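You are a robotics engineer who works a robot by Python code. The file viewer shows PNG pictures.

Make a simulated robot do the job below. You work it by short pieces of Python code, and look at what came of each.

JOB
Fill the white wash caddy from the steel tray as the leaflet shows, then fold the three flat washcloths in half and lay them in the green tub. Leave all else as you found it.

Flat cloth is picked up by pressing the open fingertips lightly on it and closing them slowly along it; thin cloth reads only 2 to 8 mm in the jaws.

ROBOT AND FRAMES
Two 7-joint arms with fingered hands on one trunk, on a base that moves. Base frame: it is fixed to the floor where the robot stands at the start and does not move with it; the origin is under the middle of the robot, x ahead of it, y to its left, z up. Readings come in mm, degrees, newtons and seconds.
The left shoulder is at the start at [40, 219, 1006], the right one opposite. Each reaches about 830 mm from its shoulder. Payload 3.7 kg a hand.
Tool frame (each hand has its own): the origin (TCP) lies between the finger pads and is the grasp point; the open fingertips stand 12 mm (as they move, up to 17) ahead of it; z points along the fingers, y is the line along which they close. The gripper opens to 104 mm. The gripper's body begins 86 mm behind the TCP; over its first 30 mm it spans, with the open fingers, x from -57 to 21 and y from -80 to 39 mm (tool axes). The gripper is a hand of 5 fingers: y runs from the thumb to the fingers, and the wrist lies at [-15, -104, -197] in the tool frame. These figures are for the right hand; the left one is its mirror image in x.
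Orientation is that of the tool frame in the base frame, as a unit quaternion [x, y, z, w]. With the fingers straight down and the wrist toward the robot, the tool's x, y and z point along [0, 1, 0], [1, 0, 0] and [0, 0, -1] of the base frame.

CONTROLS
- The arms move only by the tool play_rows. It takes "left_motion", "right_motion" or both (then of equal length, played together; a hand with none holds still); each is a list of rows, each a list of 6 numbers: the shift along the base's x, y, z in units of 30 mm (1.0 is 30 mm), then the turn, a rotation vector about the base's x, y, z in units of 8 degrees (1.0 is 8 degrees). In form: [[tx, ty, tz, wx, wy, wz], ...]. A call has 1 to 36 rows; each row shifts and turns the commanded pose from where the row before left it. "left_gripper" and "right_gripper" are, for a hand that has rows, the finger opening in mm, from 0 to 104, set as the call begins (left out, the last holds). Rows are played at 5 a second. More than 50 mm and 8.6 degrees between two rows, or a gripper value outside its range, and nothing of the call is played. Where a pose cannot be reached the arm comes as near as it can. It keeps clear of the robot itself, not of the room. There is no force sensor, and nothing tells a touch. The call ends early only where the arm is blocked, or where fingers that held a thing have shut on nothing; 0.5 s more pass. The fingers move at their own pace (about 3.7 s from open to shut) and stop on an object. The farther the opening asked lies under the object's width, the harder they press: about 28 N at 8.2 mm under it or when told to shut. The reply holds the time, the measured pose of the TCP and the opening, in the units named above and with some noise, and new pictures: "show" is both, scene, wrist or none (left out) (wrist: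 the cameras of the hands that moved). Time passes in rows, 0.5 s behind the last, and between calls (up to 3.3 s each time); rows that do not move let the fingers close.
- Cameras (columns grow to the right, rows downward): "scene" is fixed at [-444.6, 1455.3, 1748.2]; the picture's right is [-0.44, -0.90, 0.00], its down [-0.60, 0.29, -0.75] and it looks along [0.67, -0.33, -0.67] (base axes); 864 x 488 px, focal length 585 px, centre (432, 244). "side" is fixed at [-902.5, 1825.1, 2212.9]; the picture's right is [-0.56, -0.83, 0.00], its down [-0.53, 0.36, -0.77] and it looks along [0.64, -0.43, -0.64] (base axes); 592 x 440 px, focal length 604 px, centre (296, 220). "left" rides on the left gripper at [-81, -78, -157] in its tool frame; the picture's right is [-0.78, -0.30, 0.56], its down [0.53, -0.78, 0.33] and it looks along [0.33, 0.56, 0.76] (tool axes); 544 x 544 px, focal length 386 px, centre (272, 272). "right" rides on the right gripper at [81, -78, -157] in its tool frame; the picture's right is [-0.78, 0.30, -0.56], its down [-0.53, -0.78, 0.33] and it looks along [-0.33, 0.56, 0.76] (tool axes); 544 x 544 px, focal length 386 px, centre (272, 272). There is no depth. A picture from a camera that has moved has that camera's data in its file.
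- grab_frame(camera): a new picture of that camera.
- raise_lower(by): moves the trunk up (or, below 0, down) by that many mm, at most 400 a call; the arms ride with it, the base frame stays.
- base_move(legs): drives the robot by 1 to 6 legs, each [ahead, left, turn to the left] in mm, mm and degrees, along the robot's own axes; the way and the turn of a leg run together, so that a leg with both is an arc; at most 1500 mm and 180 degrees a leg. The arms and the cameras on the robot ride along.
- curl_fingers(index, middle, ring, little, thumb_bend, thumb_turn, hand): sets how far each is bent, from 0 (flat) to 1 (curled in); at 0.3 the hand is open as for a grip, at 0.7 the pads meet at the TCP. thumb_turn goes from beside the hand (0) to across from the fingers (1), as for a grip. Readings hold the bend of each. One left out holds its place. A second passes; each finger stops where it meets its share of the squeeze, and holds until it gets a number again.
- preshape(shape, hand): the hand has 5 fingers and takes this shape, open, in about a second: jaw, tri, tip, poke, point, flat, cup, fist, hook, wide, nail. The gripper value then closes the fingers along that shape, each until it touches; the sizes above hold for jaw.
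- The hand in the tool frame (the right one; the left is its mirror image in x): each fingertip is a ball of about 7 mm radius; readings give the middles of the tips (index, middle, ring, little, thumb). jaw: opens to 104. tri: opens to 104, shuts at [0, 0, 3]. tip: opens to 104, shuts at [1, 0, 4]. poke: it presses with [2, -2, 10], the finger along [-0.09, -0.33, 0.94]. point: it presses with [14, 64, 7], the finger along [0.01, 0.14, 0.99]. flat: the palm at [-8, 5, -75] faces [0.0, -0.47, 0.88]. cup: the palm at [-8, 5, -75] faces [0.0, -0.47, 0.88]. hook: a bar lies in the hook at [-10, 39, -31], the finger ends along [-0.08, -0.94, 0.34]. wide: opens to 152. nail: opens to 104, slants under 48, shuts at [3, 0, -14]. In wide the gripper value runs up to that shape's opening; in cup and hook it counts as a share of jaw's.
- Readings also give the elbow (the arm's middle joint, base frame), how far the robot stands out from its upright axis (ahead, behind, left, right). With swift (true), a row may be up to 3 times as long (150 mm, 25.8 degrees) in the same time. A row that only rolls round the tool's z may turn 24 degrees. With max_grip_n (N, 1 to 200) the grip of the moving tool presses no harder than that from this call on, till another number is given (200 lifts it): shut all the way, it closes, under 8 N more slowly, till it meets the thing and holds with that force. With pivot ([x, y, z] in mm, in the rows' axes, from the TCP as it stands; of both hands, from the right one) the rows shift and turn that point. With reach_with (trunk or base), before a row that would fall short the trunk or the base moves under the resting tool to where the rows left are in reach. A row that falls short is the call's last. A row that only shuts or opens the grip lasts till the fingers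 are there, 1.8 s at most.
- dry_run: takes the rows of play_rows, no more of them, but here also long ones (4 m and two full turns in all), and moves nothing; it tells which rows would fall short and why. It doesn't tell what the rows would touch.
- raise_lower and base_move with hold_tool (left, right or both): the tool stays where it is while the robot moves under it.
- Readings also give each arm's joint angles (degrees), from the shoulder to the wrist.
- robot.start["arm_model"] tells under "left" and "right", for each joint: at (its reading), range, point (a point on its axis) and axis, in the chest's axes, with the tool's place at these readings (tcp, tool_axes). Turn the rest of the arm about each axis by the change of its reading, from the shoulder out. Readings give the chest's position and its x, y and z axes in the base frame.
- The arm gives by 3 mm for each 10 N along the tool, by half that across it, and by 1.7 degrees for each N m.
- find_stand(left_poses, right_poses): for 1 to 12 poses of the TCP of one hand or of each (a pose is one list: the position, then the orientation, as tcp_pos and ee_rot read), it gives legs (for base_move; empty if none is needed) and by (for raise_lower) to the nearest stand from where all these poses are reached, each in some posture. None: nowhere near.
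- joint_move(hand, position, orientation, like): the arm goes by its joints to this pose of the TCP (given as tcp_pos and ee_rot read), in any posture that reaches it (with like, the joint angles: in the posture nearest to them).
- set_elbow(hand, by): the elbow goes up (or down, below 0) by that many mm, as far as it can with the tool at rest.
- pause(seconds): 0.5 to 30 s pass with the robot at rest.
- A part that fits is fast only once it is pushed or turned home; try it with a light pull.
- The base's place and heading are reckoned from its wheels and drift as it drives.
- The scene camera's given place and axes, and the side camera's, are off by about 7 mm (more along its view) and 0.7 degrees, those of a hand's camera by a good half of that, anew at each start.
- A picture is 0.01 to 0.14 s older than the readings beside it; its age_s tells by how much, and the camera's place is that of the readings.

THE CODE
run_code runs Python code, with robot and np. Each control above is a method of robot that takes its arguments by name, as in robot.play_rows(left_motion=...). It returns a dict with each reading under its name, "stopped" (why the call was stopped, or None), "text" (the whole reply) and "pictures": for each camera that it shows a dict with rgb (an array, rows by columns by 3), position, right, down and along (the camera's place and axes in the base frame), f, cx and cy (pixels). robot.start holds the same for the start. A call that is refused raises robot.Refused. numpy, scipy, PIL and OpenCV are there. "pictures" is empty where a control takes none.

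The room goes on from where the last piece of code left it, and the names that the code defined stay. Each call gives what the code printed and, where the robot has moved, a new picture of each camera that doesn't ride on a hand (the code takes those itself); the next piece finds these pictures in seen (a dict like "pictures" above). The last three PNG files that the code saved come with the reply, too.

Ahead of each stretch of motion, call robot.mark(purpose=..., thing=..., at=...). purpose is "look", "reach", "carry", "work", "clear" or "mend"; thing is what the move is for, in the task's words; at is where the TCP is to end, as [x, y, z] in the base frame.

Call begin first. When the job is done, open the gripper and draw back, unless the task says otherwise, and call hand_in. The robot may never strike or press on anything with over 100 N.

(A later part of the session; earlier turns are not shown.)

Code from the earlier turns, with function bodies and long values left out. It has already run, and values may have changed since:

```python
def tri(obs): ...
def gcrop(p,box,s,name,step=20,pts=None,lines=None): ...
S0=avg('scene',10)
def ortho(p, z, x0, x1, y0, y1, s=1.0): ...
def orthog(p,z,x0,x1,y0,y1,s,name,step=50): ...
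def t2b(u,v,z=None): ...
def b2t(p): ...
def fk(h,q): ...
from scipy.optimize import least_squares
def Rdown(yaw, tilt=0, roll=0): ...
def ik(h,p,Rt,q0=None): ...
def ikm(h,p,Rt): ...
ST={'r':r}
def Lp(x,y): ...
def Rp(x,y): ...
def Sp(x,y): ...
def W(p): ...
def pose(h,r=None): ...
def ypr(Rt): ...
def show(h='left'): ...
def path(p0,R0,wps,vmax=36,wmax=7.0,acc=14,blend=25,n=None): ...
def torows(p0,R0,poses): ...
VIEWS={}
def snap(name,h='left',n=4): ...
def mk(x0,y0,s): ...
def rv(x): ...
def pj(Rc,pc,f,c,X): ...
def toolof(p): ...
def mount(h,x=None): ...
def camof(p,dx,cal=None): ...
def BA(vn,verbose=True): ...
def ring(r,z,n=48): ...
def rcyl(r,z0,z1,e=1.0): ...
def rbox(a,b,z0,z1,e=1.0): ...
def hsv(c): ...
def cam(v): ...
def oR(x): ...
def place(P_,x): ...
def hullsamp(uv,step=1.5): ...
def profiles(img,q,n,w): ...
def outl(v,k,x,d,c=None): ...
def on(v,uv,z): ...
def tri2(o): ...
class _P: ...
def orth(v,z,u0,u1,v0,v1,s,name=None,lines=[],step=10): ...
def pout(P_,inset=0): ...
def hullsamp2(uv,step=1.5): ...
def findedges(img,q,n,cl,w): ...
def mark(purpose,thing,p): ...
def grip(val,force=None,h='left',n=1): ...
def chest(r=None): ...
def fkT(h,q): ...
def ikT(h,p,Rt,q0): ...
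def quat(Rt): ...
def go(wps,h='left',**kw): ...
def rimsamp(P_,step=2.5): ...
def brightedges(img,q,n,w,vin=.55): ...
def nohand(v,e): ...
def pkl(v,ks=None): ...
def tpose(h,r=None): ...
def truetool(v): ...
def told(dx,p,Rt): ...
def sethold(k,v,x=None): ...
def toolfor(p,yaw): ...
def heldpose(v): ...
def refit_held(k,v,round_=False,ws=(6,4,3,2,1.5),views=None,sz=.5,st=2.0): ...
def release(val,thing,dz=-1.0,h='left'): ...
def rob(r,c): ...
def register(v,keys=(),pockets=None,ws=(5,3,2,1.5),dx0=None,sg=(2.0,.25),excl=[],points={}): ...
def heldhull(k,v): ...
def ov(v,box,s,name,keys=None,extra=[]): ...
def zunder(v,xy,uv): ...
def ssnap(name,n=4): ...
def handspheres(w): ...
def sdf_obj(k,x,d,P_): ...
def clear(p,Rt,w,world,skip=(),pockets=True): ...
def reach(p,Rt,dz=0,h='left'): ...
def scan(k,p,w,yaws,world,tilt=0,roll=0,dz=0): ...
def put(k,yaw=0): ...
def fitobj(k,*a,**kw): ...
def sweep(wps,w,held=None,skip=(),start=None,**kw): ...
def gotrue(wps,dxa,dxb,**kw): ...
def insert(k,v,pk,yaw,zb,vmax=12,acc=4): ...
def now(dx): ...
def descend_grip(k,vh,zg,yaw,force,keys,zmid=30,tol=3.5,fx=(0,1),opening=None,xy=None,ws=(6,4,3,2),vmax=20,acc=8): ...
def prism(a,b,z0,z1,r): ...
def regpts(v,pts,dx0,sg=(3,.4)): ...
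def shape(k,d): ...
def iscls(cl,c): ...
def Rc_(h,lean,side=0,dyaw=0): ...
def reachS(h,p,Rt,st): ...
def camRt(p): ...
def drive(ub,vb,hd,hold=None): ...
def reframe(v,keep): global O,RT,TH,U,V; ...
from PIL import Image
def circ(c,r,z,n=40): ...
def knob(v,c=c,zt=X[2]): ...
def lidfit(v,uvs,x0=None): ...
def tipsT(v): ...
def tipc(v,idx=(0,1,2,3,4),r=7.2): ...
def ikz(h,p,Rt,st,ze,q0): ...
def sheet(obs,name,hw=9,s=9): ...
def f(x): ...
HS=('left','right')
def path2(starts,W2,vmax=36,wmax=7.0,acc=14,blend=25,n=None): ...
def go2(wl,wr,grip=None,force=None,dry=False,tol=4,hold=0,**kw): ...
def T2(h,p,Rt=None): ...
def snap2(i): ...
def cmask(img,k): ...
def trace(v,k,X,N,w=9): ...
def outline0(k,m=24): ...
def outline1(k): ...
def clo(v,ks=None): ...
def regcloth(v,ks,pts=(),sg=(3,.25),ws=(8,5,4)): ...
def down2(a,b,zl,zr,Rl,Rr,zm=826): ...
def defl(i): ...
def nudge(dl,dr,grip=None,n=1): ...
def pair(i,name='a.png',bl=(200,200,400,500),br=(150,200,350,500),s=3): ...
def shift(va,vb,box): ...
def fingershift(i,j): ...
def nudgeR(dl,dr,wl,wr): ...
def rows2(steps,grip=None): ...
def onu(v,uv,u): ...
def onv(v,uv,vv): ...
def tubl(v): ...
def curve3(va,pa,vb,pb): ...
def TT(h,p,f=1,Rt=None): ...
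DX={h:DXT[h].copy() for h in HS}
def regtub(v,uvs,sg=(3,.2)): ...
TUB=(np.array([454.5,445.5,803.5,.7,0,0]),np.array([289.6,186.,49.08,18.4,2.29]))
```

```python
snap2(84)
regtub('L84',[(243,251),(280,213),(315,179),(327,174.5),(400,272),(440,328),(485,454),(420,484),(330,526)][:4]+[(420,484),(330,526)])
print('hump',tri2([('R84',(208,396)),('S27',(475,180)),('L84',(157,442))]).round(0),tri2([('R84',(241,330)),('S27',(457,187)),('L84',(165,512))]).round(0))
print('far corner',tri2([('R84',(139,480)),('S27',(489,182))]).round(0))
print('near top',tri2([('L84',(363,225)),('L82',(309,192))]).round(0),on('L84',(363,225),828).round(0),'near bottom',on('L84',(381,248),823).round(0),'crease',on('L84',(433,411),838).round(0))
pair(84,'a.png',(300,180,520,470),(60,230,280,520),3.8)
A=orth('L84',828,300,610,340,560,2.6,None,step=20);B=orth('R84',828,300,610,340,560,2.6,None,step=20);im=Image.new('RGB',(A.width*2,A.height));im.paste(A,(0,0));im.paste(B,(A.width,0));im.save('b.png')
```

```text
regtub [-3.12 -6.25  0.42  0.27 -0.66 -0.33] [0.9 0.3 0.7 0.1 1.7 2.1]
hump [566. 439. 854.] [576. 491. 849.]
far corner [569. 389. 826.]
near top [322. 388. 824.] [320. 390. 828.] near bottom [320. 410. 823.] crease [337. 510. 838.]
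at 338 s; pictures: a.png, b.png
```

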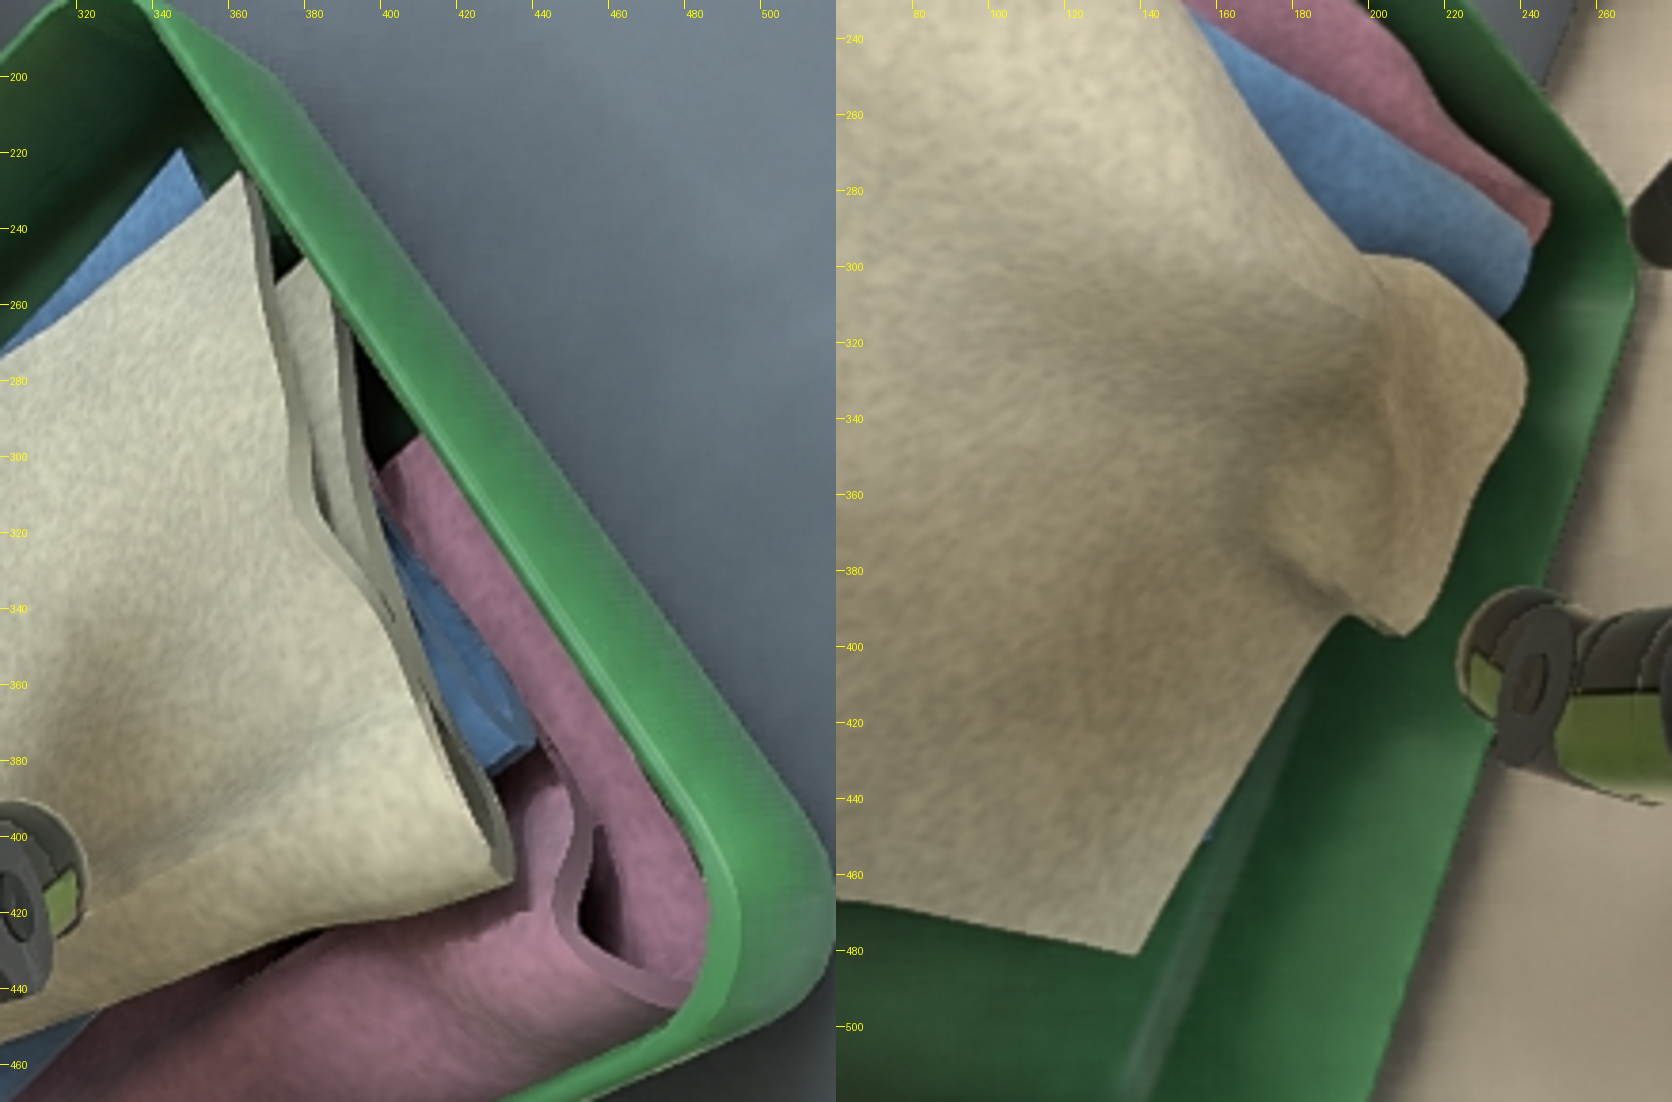

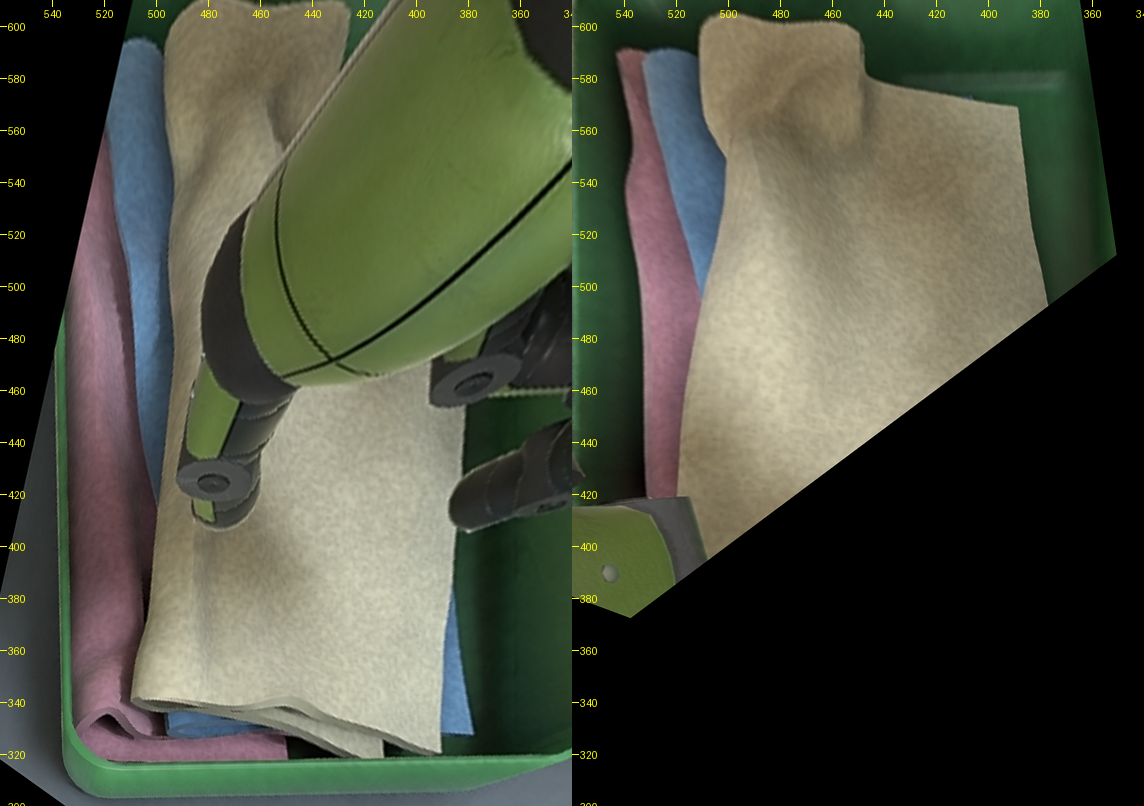

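```python
print(DX['right'],pj(*cam('S27'),truetool('R84')[0]))
mark('work','cream washcloth',(561,456,851))
wl=[T2('left',(335,466,945)),T2('left',(215,468,990)),T2('left',(150,468,1000))]
wr=[T2('right',(548,435,895)),T2('right',(561,408,875)),T2('right',(561,408,848))]
a_={'left':wl+[wl[-1]],'right':wr+[T2('right',(561,460,851))]}
go2(a_['left'],a_['right'],dry=True,vmax=30)
st={h:tpose(h) for h in HS}; pp=path2(st,{'left':wl,'right':wr},vmax=28,acc=8,blend=12)
r=robot.play_rows(left_motion=torows(*st['left'],pp['left']),right_motion=torows(*st['right'],pp['right']),left_gripper=104,right_gripper=14); ST['r']=r; show('left'); show('right')
snap2(85); print(r['right_fingertips'])
gcrop(VIEWS['R85'],(60,160,420,544),2.6,'a.png',lines=tubl('R85'))
ssnap('S28'); VIEWS['S28']['cT']=S0['cT']; gcrop(VIEWS['S28'],(430,130,590,280),6,'b.png')
```

```text
[12.8922775   2.3570691   2.43883021 -0.16237895  0.07804795  0.18349714] [476.57731079 172.15975846]
12 every row is in reach
left tcp [153.4 474.7 999.4] ypr [-90.1  -0.6  11.4] open 97.0 q [ 93.  40. -79. 123. 102. -62. -23.] elb [  15.  843. 1147.] chest z 1127.6 stopped None
right tcp [546.9 407.5 845.8] ypr [ 89.6  -0.  -26. ] open 12.1 q [ 81.  18. -91.  38. 114. -43. -79.] elb [ 217.  164. 1079.] chest z 1127.6 stopped None
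[[0.3, 13.8, 5.4], [-9.0, -3.5, -47.0], [-24.4, -7.2, -55.0], [-35.4, -8.6, -61.5], [-0.8, -15.0, 2.6]]
at 349 s; pictures: scene, side, a.png, b.png
```

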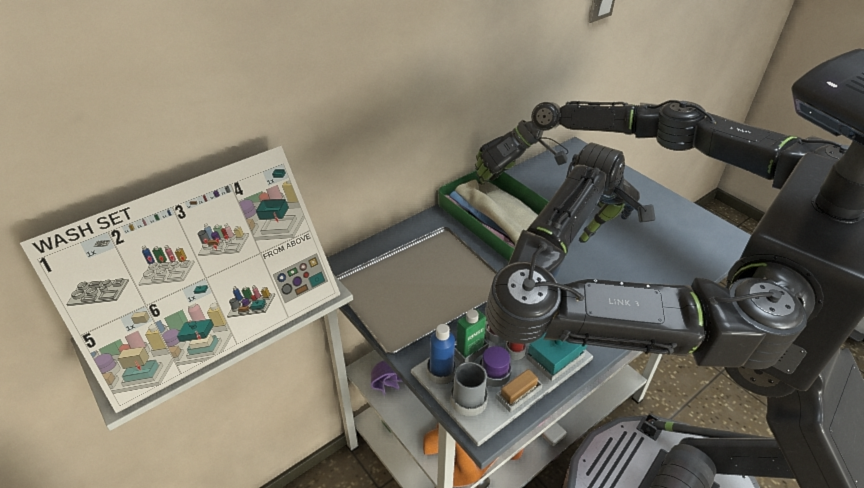

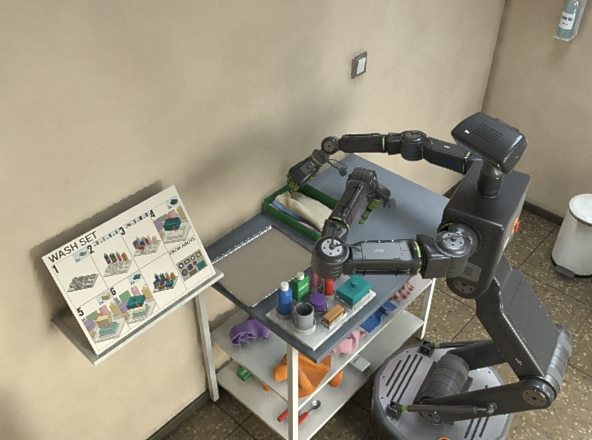

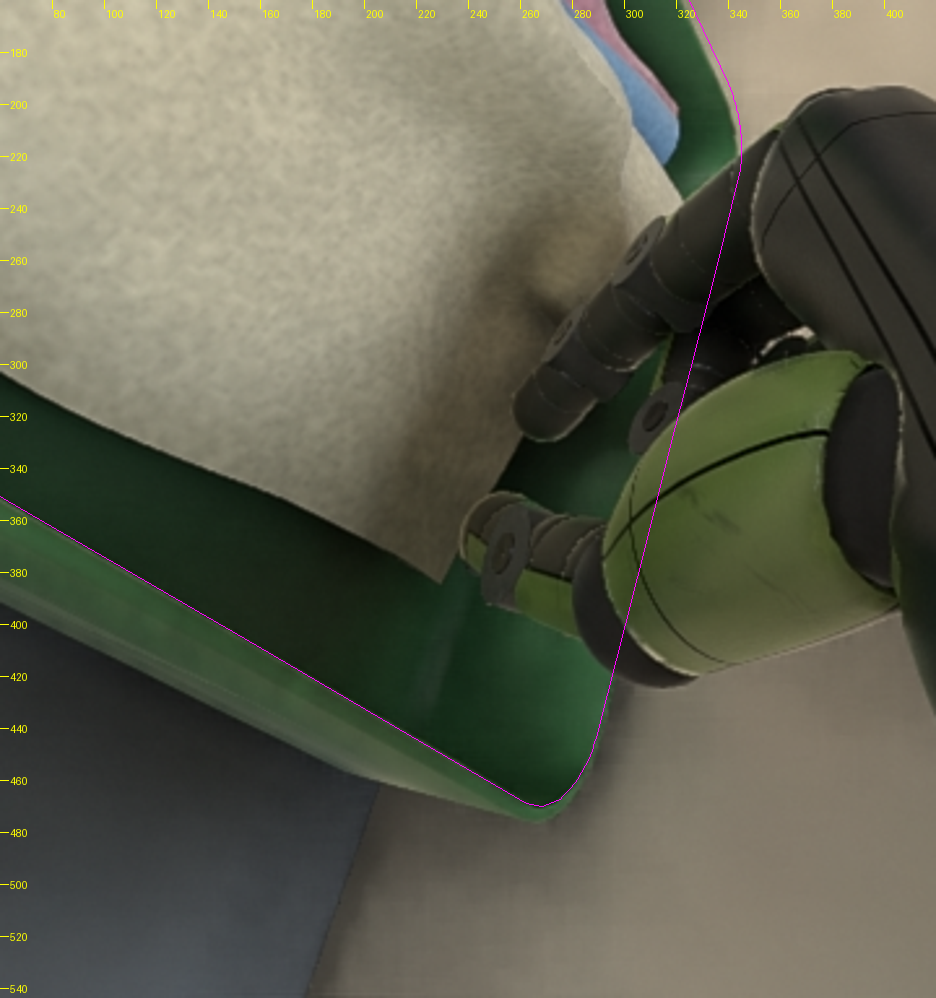

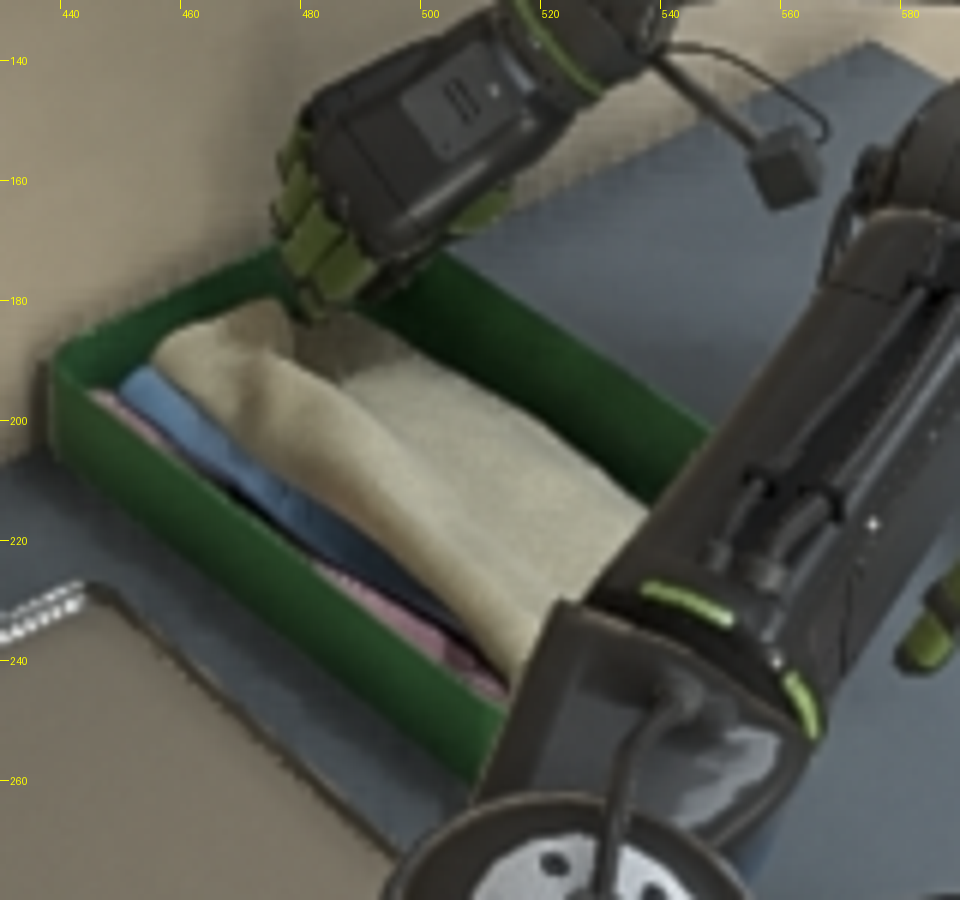

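```python
go([T2('right',(561,440,847)),T2('right',(561,460,850)),T2('right',(556,468,872)),T2('right',(535,464,910))],h='right',vmax=10,acc=4,blend=6)
snap2(86)
gcrop(VIEWS['R86'],(0,120,400,544),2.3,'a.png')
ssnap('S29'); VIEWS['S29']['cT']=S0['cT']; gcrop(VIEWS['S29'],(430,130,590,280),6,'b.png')
```

```text
right tcp [522.  462.8 907.7] ypr [ 89.4  -0.2 -26. ] open 12.1 q [ 89.  16. -98.  48. 111. -42. -63.] elb [ 220.  172. 1123.] chest z 1128.9 stopped None
at 362 s; pictures: scene, side, a.png, b.png
```

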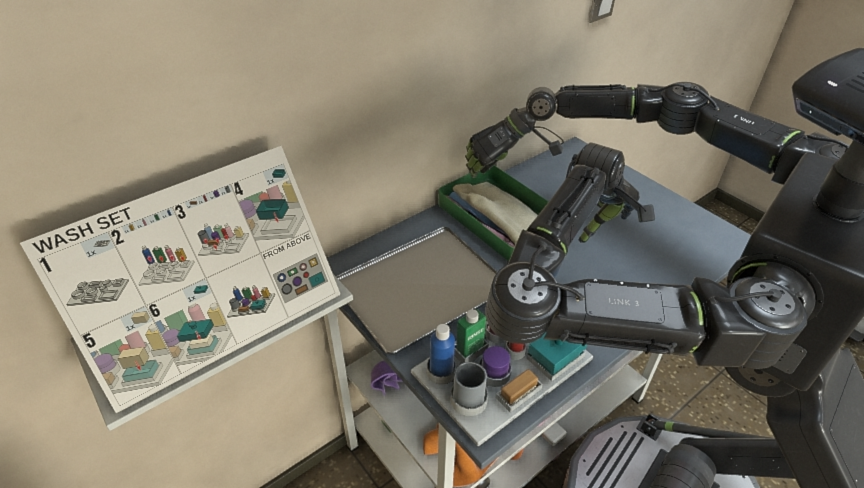

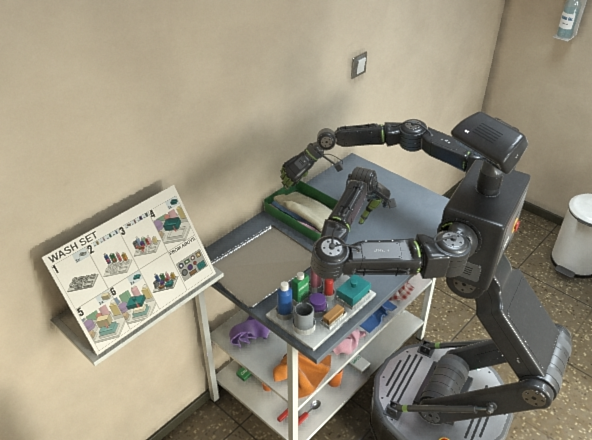

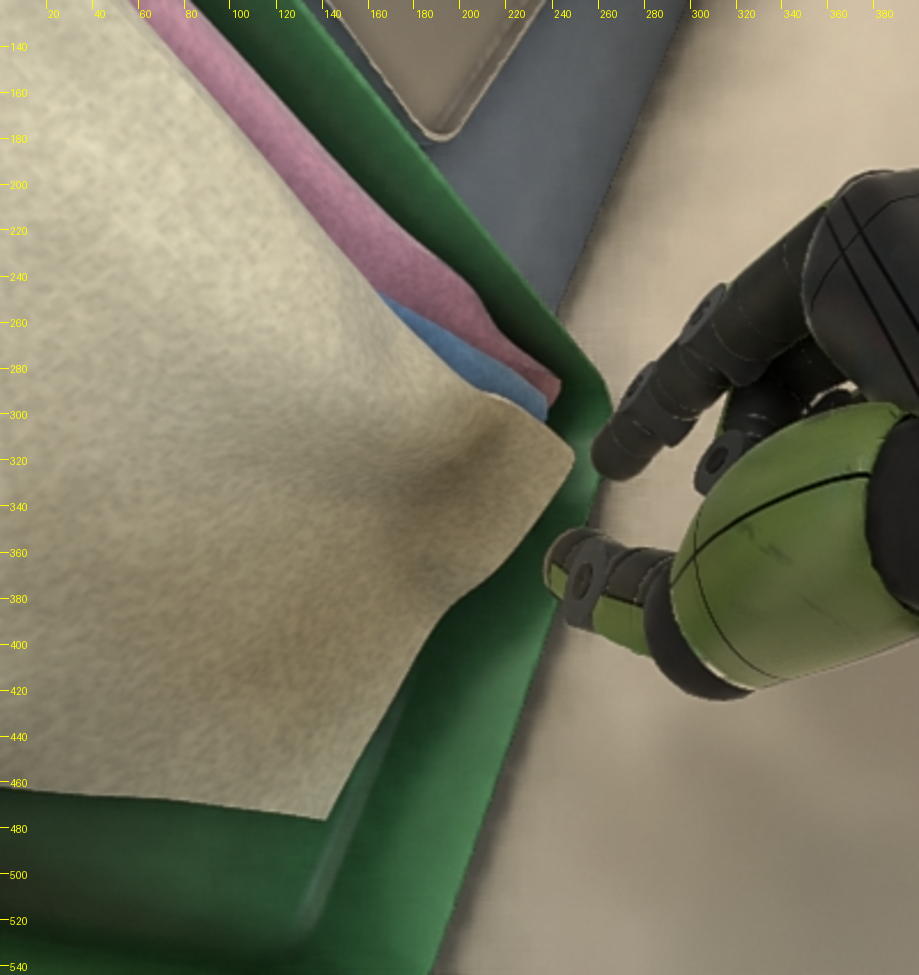

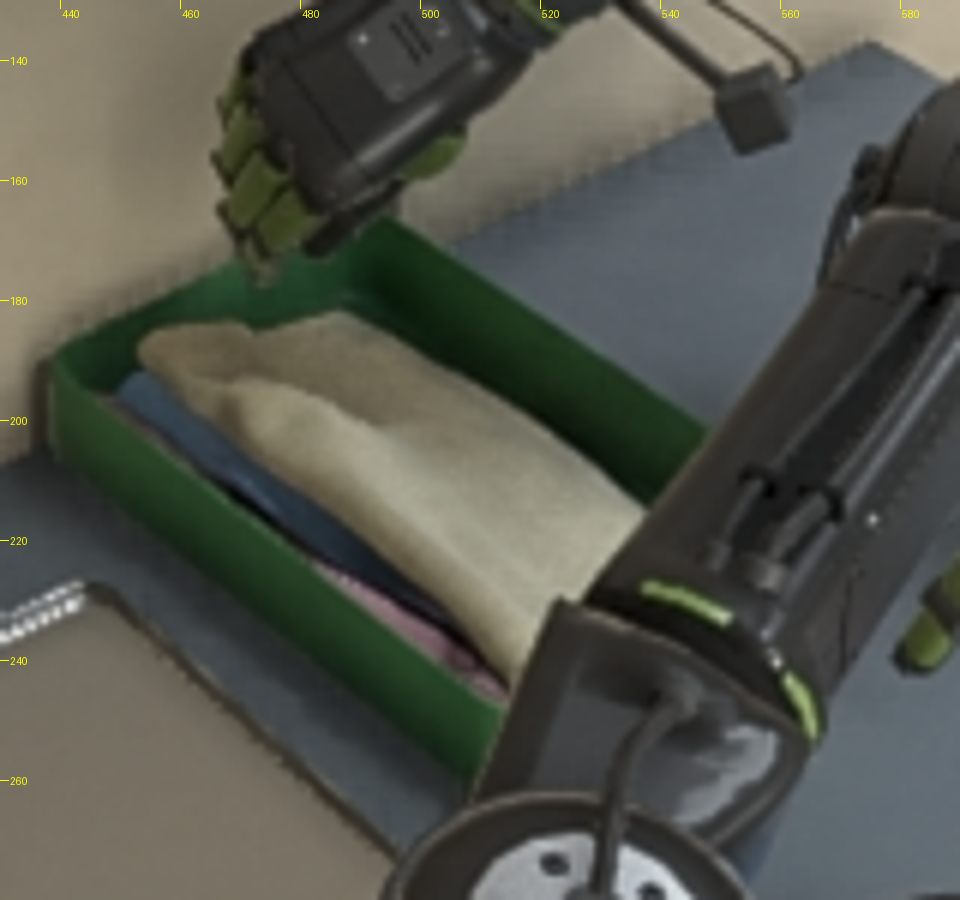

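```python
print('far crease',tri2([('R86',(249,319)),('S29',(453.3,187.5))]).round(0),'far corner',tri2([('R86',(142,476)),('S29',(487.5,182))]).round(0))
mark('clear','cream washcloth',(300,250,1000))
go([T2('right',(490,430,955)),T2('right',(300,250,1000))],h='right',grip=104,vmax=30,acc=9)
show('left')
snap2(87); ssnap('S30',8); VIEWS['S30']['cT']=S0['cT']
gcrop(VIEWS['S30'],(400,140,620,450),3.6,'a.png')
pair(87,'b.png',(0,0,544,544),(0,0,544,544),1.5)
gcrop(VIEWS['S30'],(15,140,350,420),4,'c.png',step=0)
```

```text
far crease [577. 503. 854.] far corner [572. 392. 826.]
right tcp [286.2 247.8 997.9] ypr [ 89.5  -0.3 -26.2] open 99.0 q [ 117.   76. -108.  126.   97.  -49.  -36.] elb [  54. -102. 1165.] chest z 1126.4 stopped None
left tcp [153.7 474.1 999.5] ypr [-90.1  -0.7  11.3] open 97.0 q [ 93.  40. -79. 123. 102. -62. -24.] elb [  15.  843. 1146.] chest z 1126.4 stopped None
at 375 s; pictures: scene, side, a.png, b.png, c.png
```

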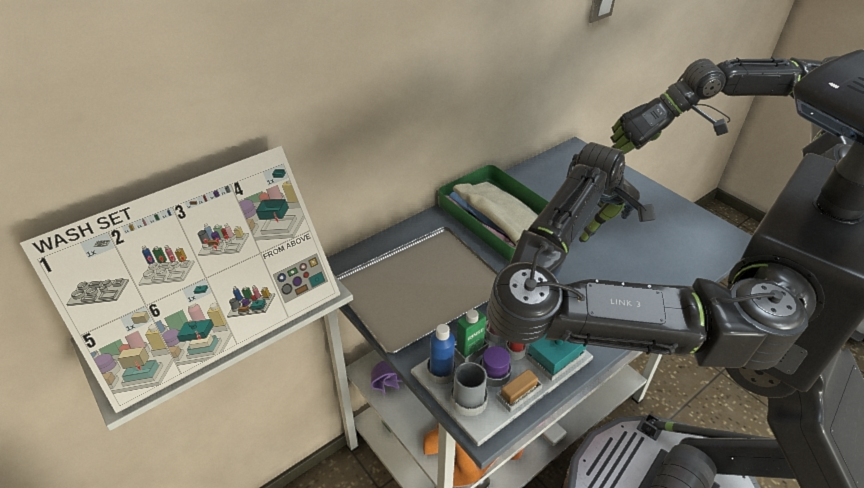

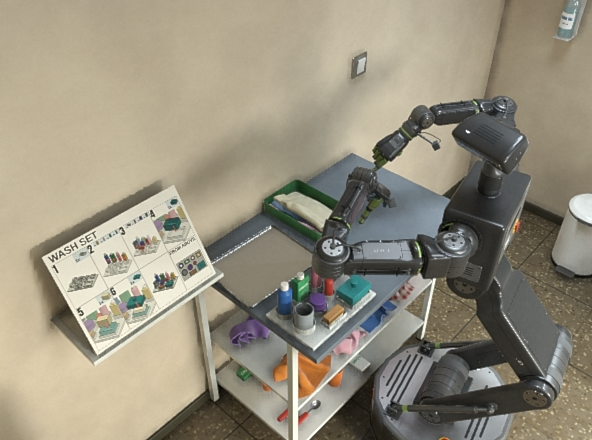

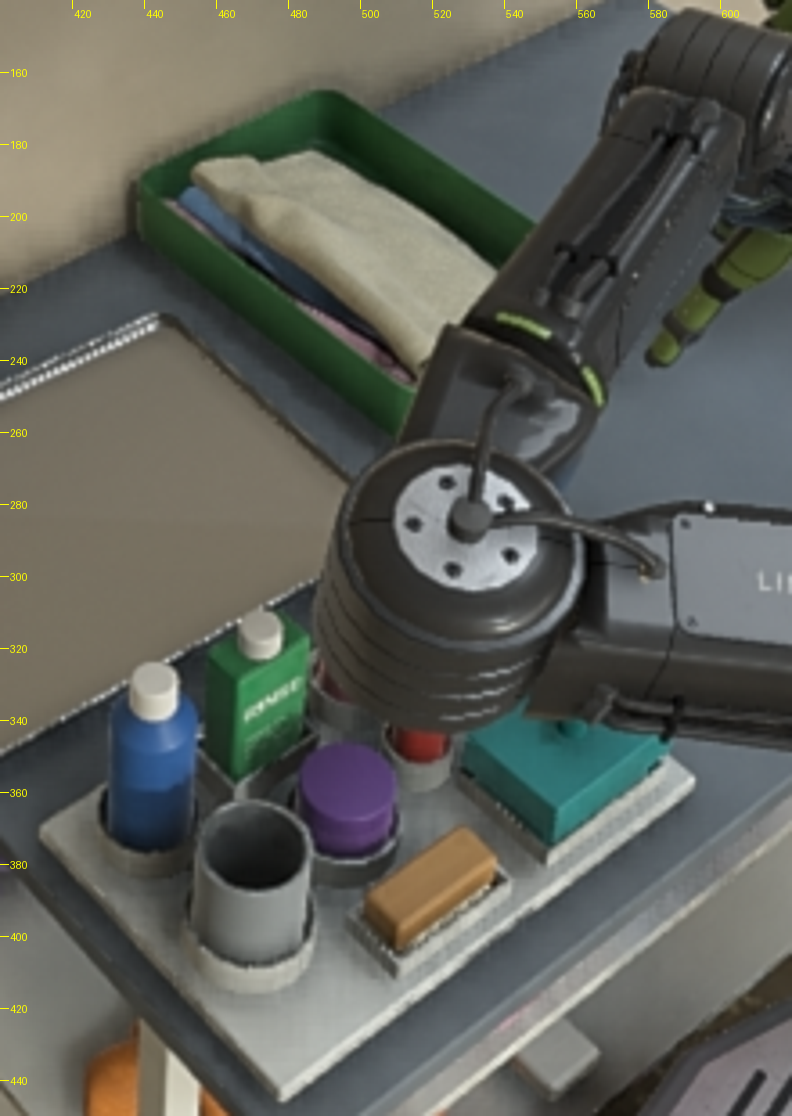

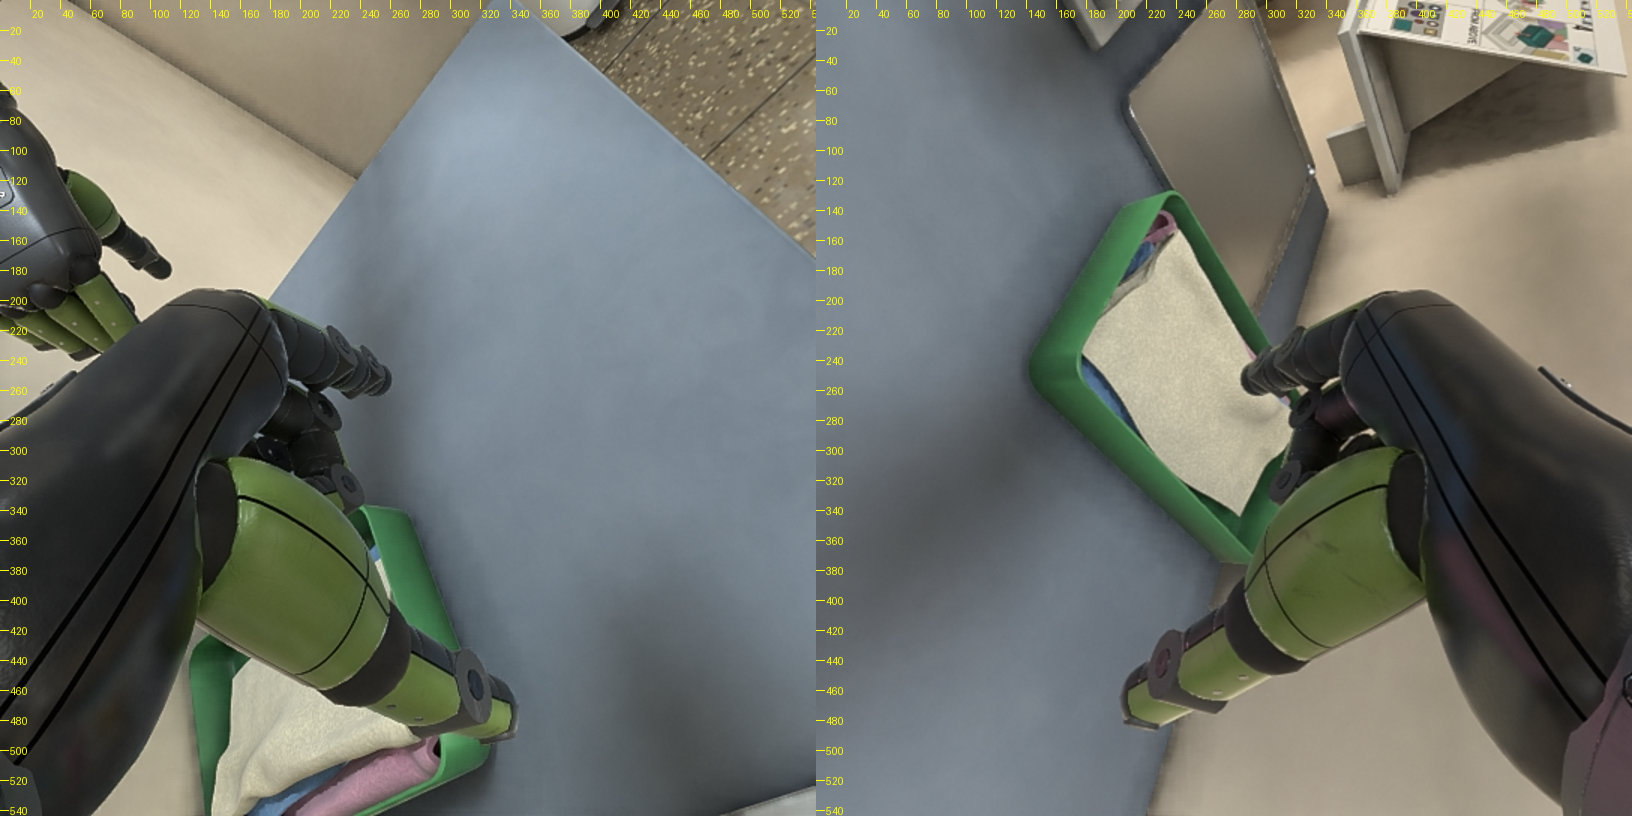

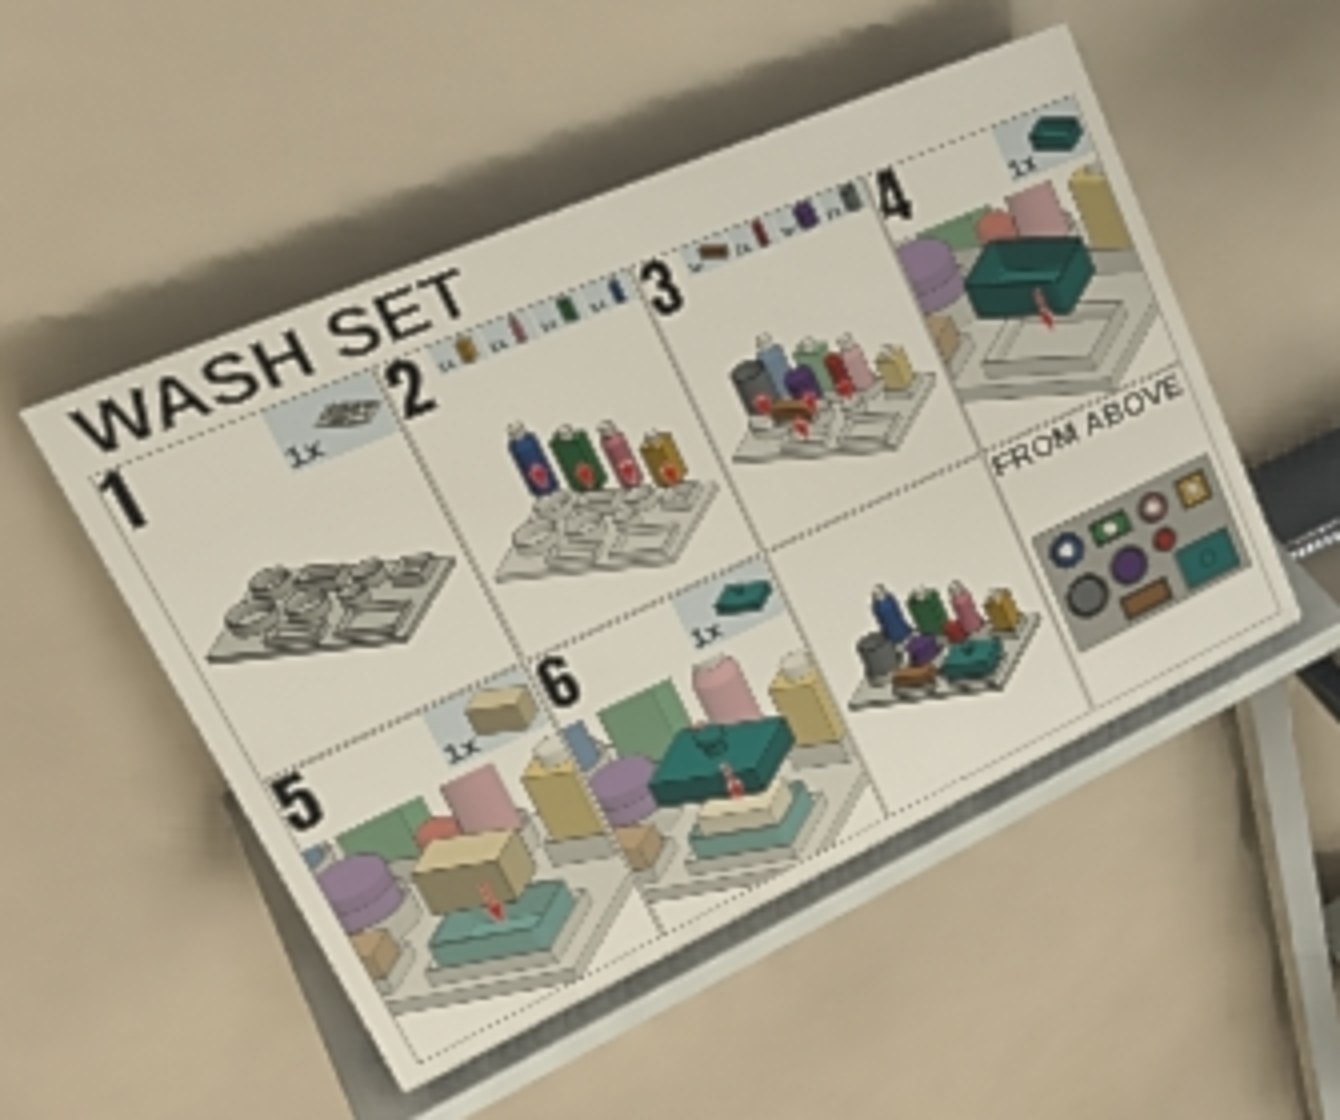

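```python
ps=[robot.grab_frame(camera='side')['pictures']['side']['rgb'].astype(float) for i in range(4)]
gcrop(np.mean(ps,0).astype(np.uint8),(200,150,440,370),4.5,'a.png',step=0)
gcrop(VIEWS['R87'],(130,110,330,390),4,'b.png',step=0)
```

```text
at 379 s; pictures: a.png, b.png
```

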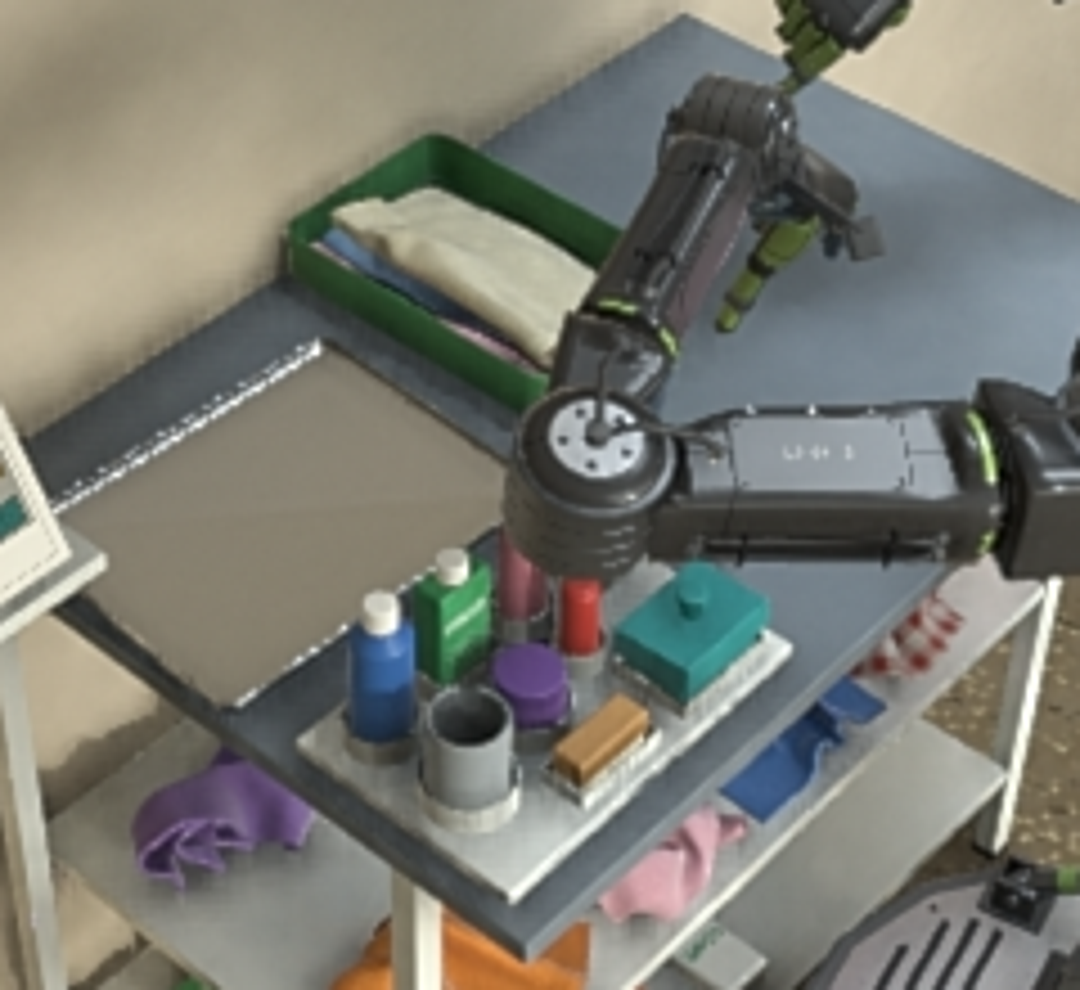

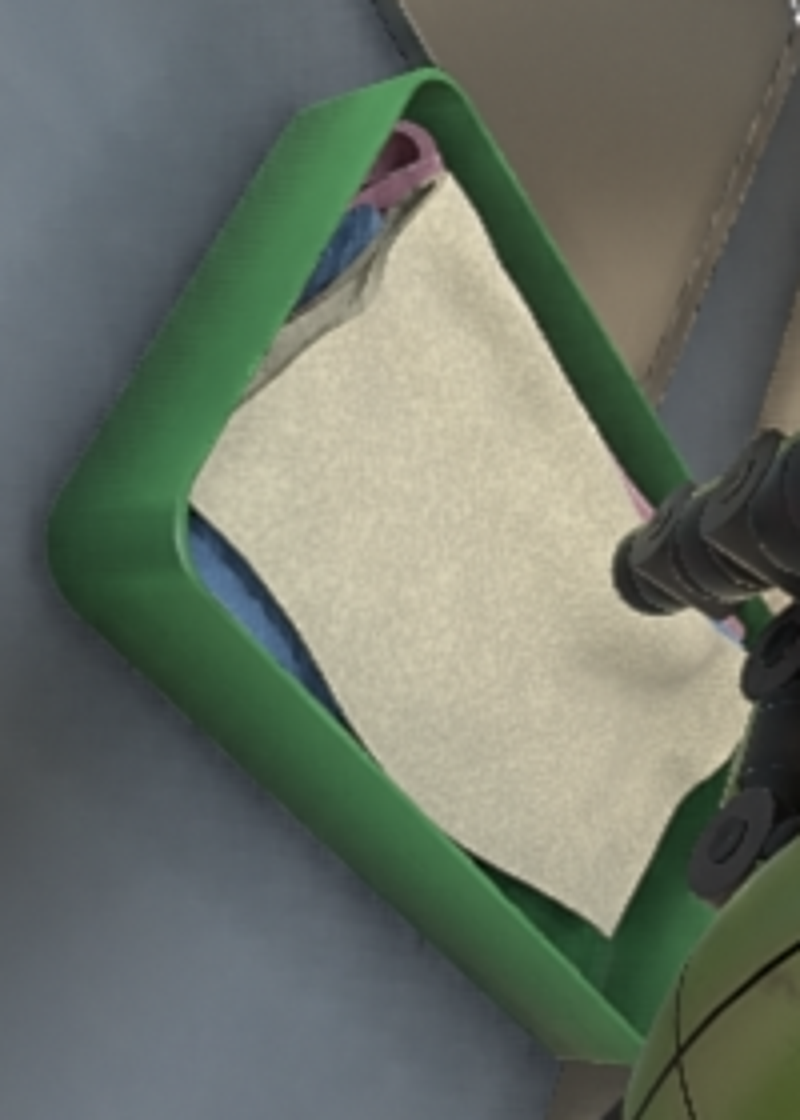

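Request:
hand_in()

```text
Handed in.
```

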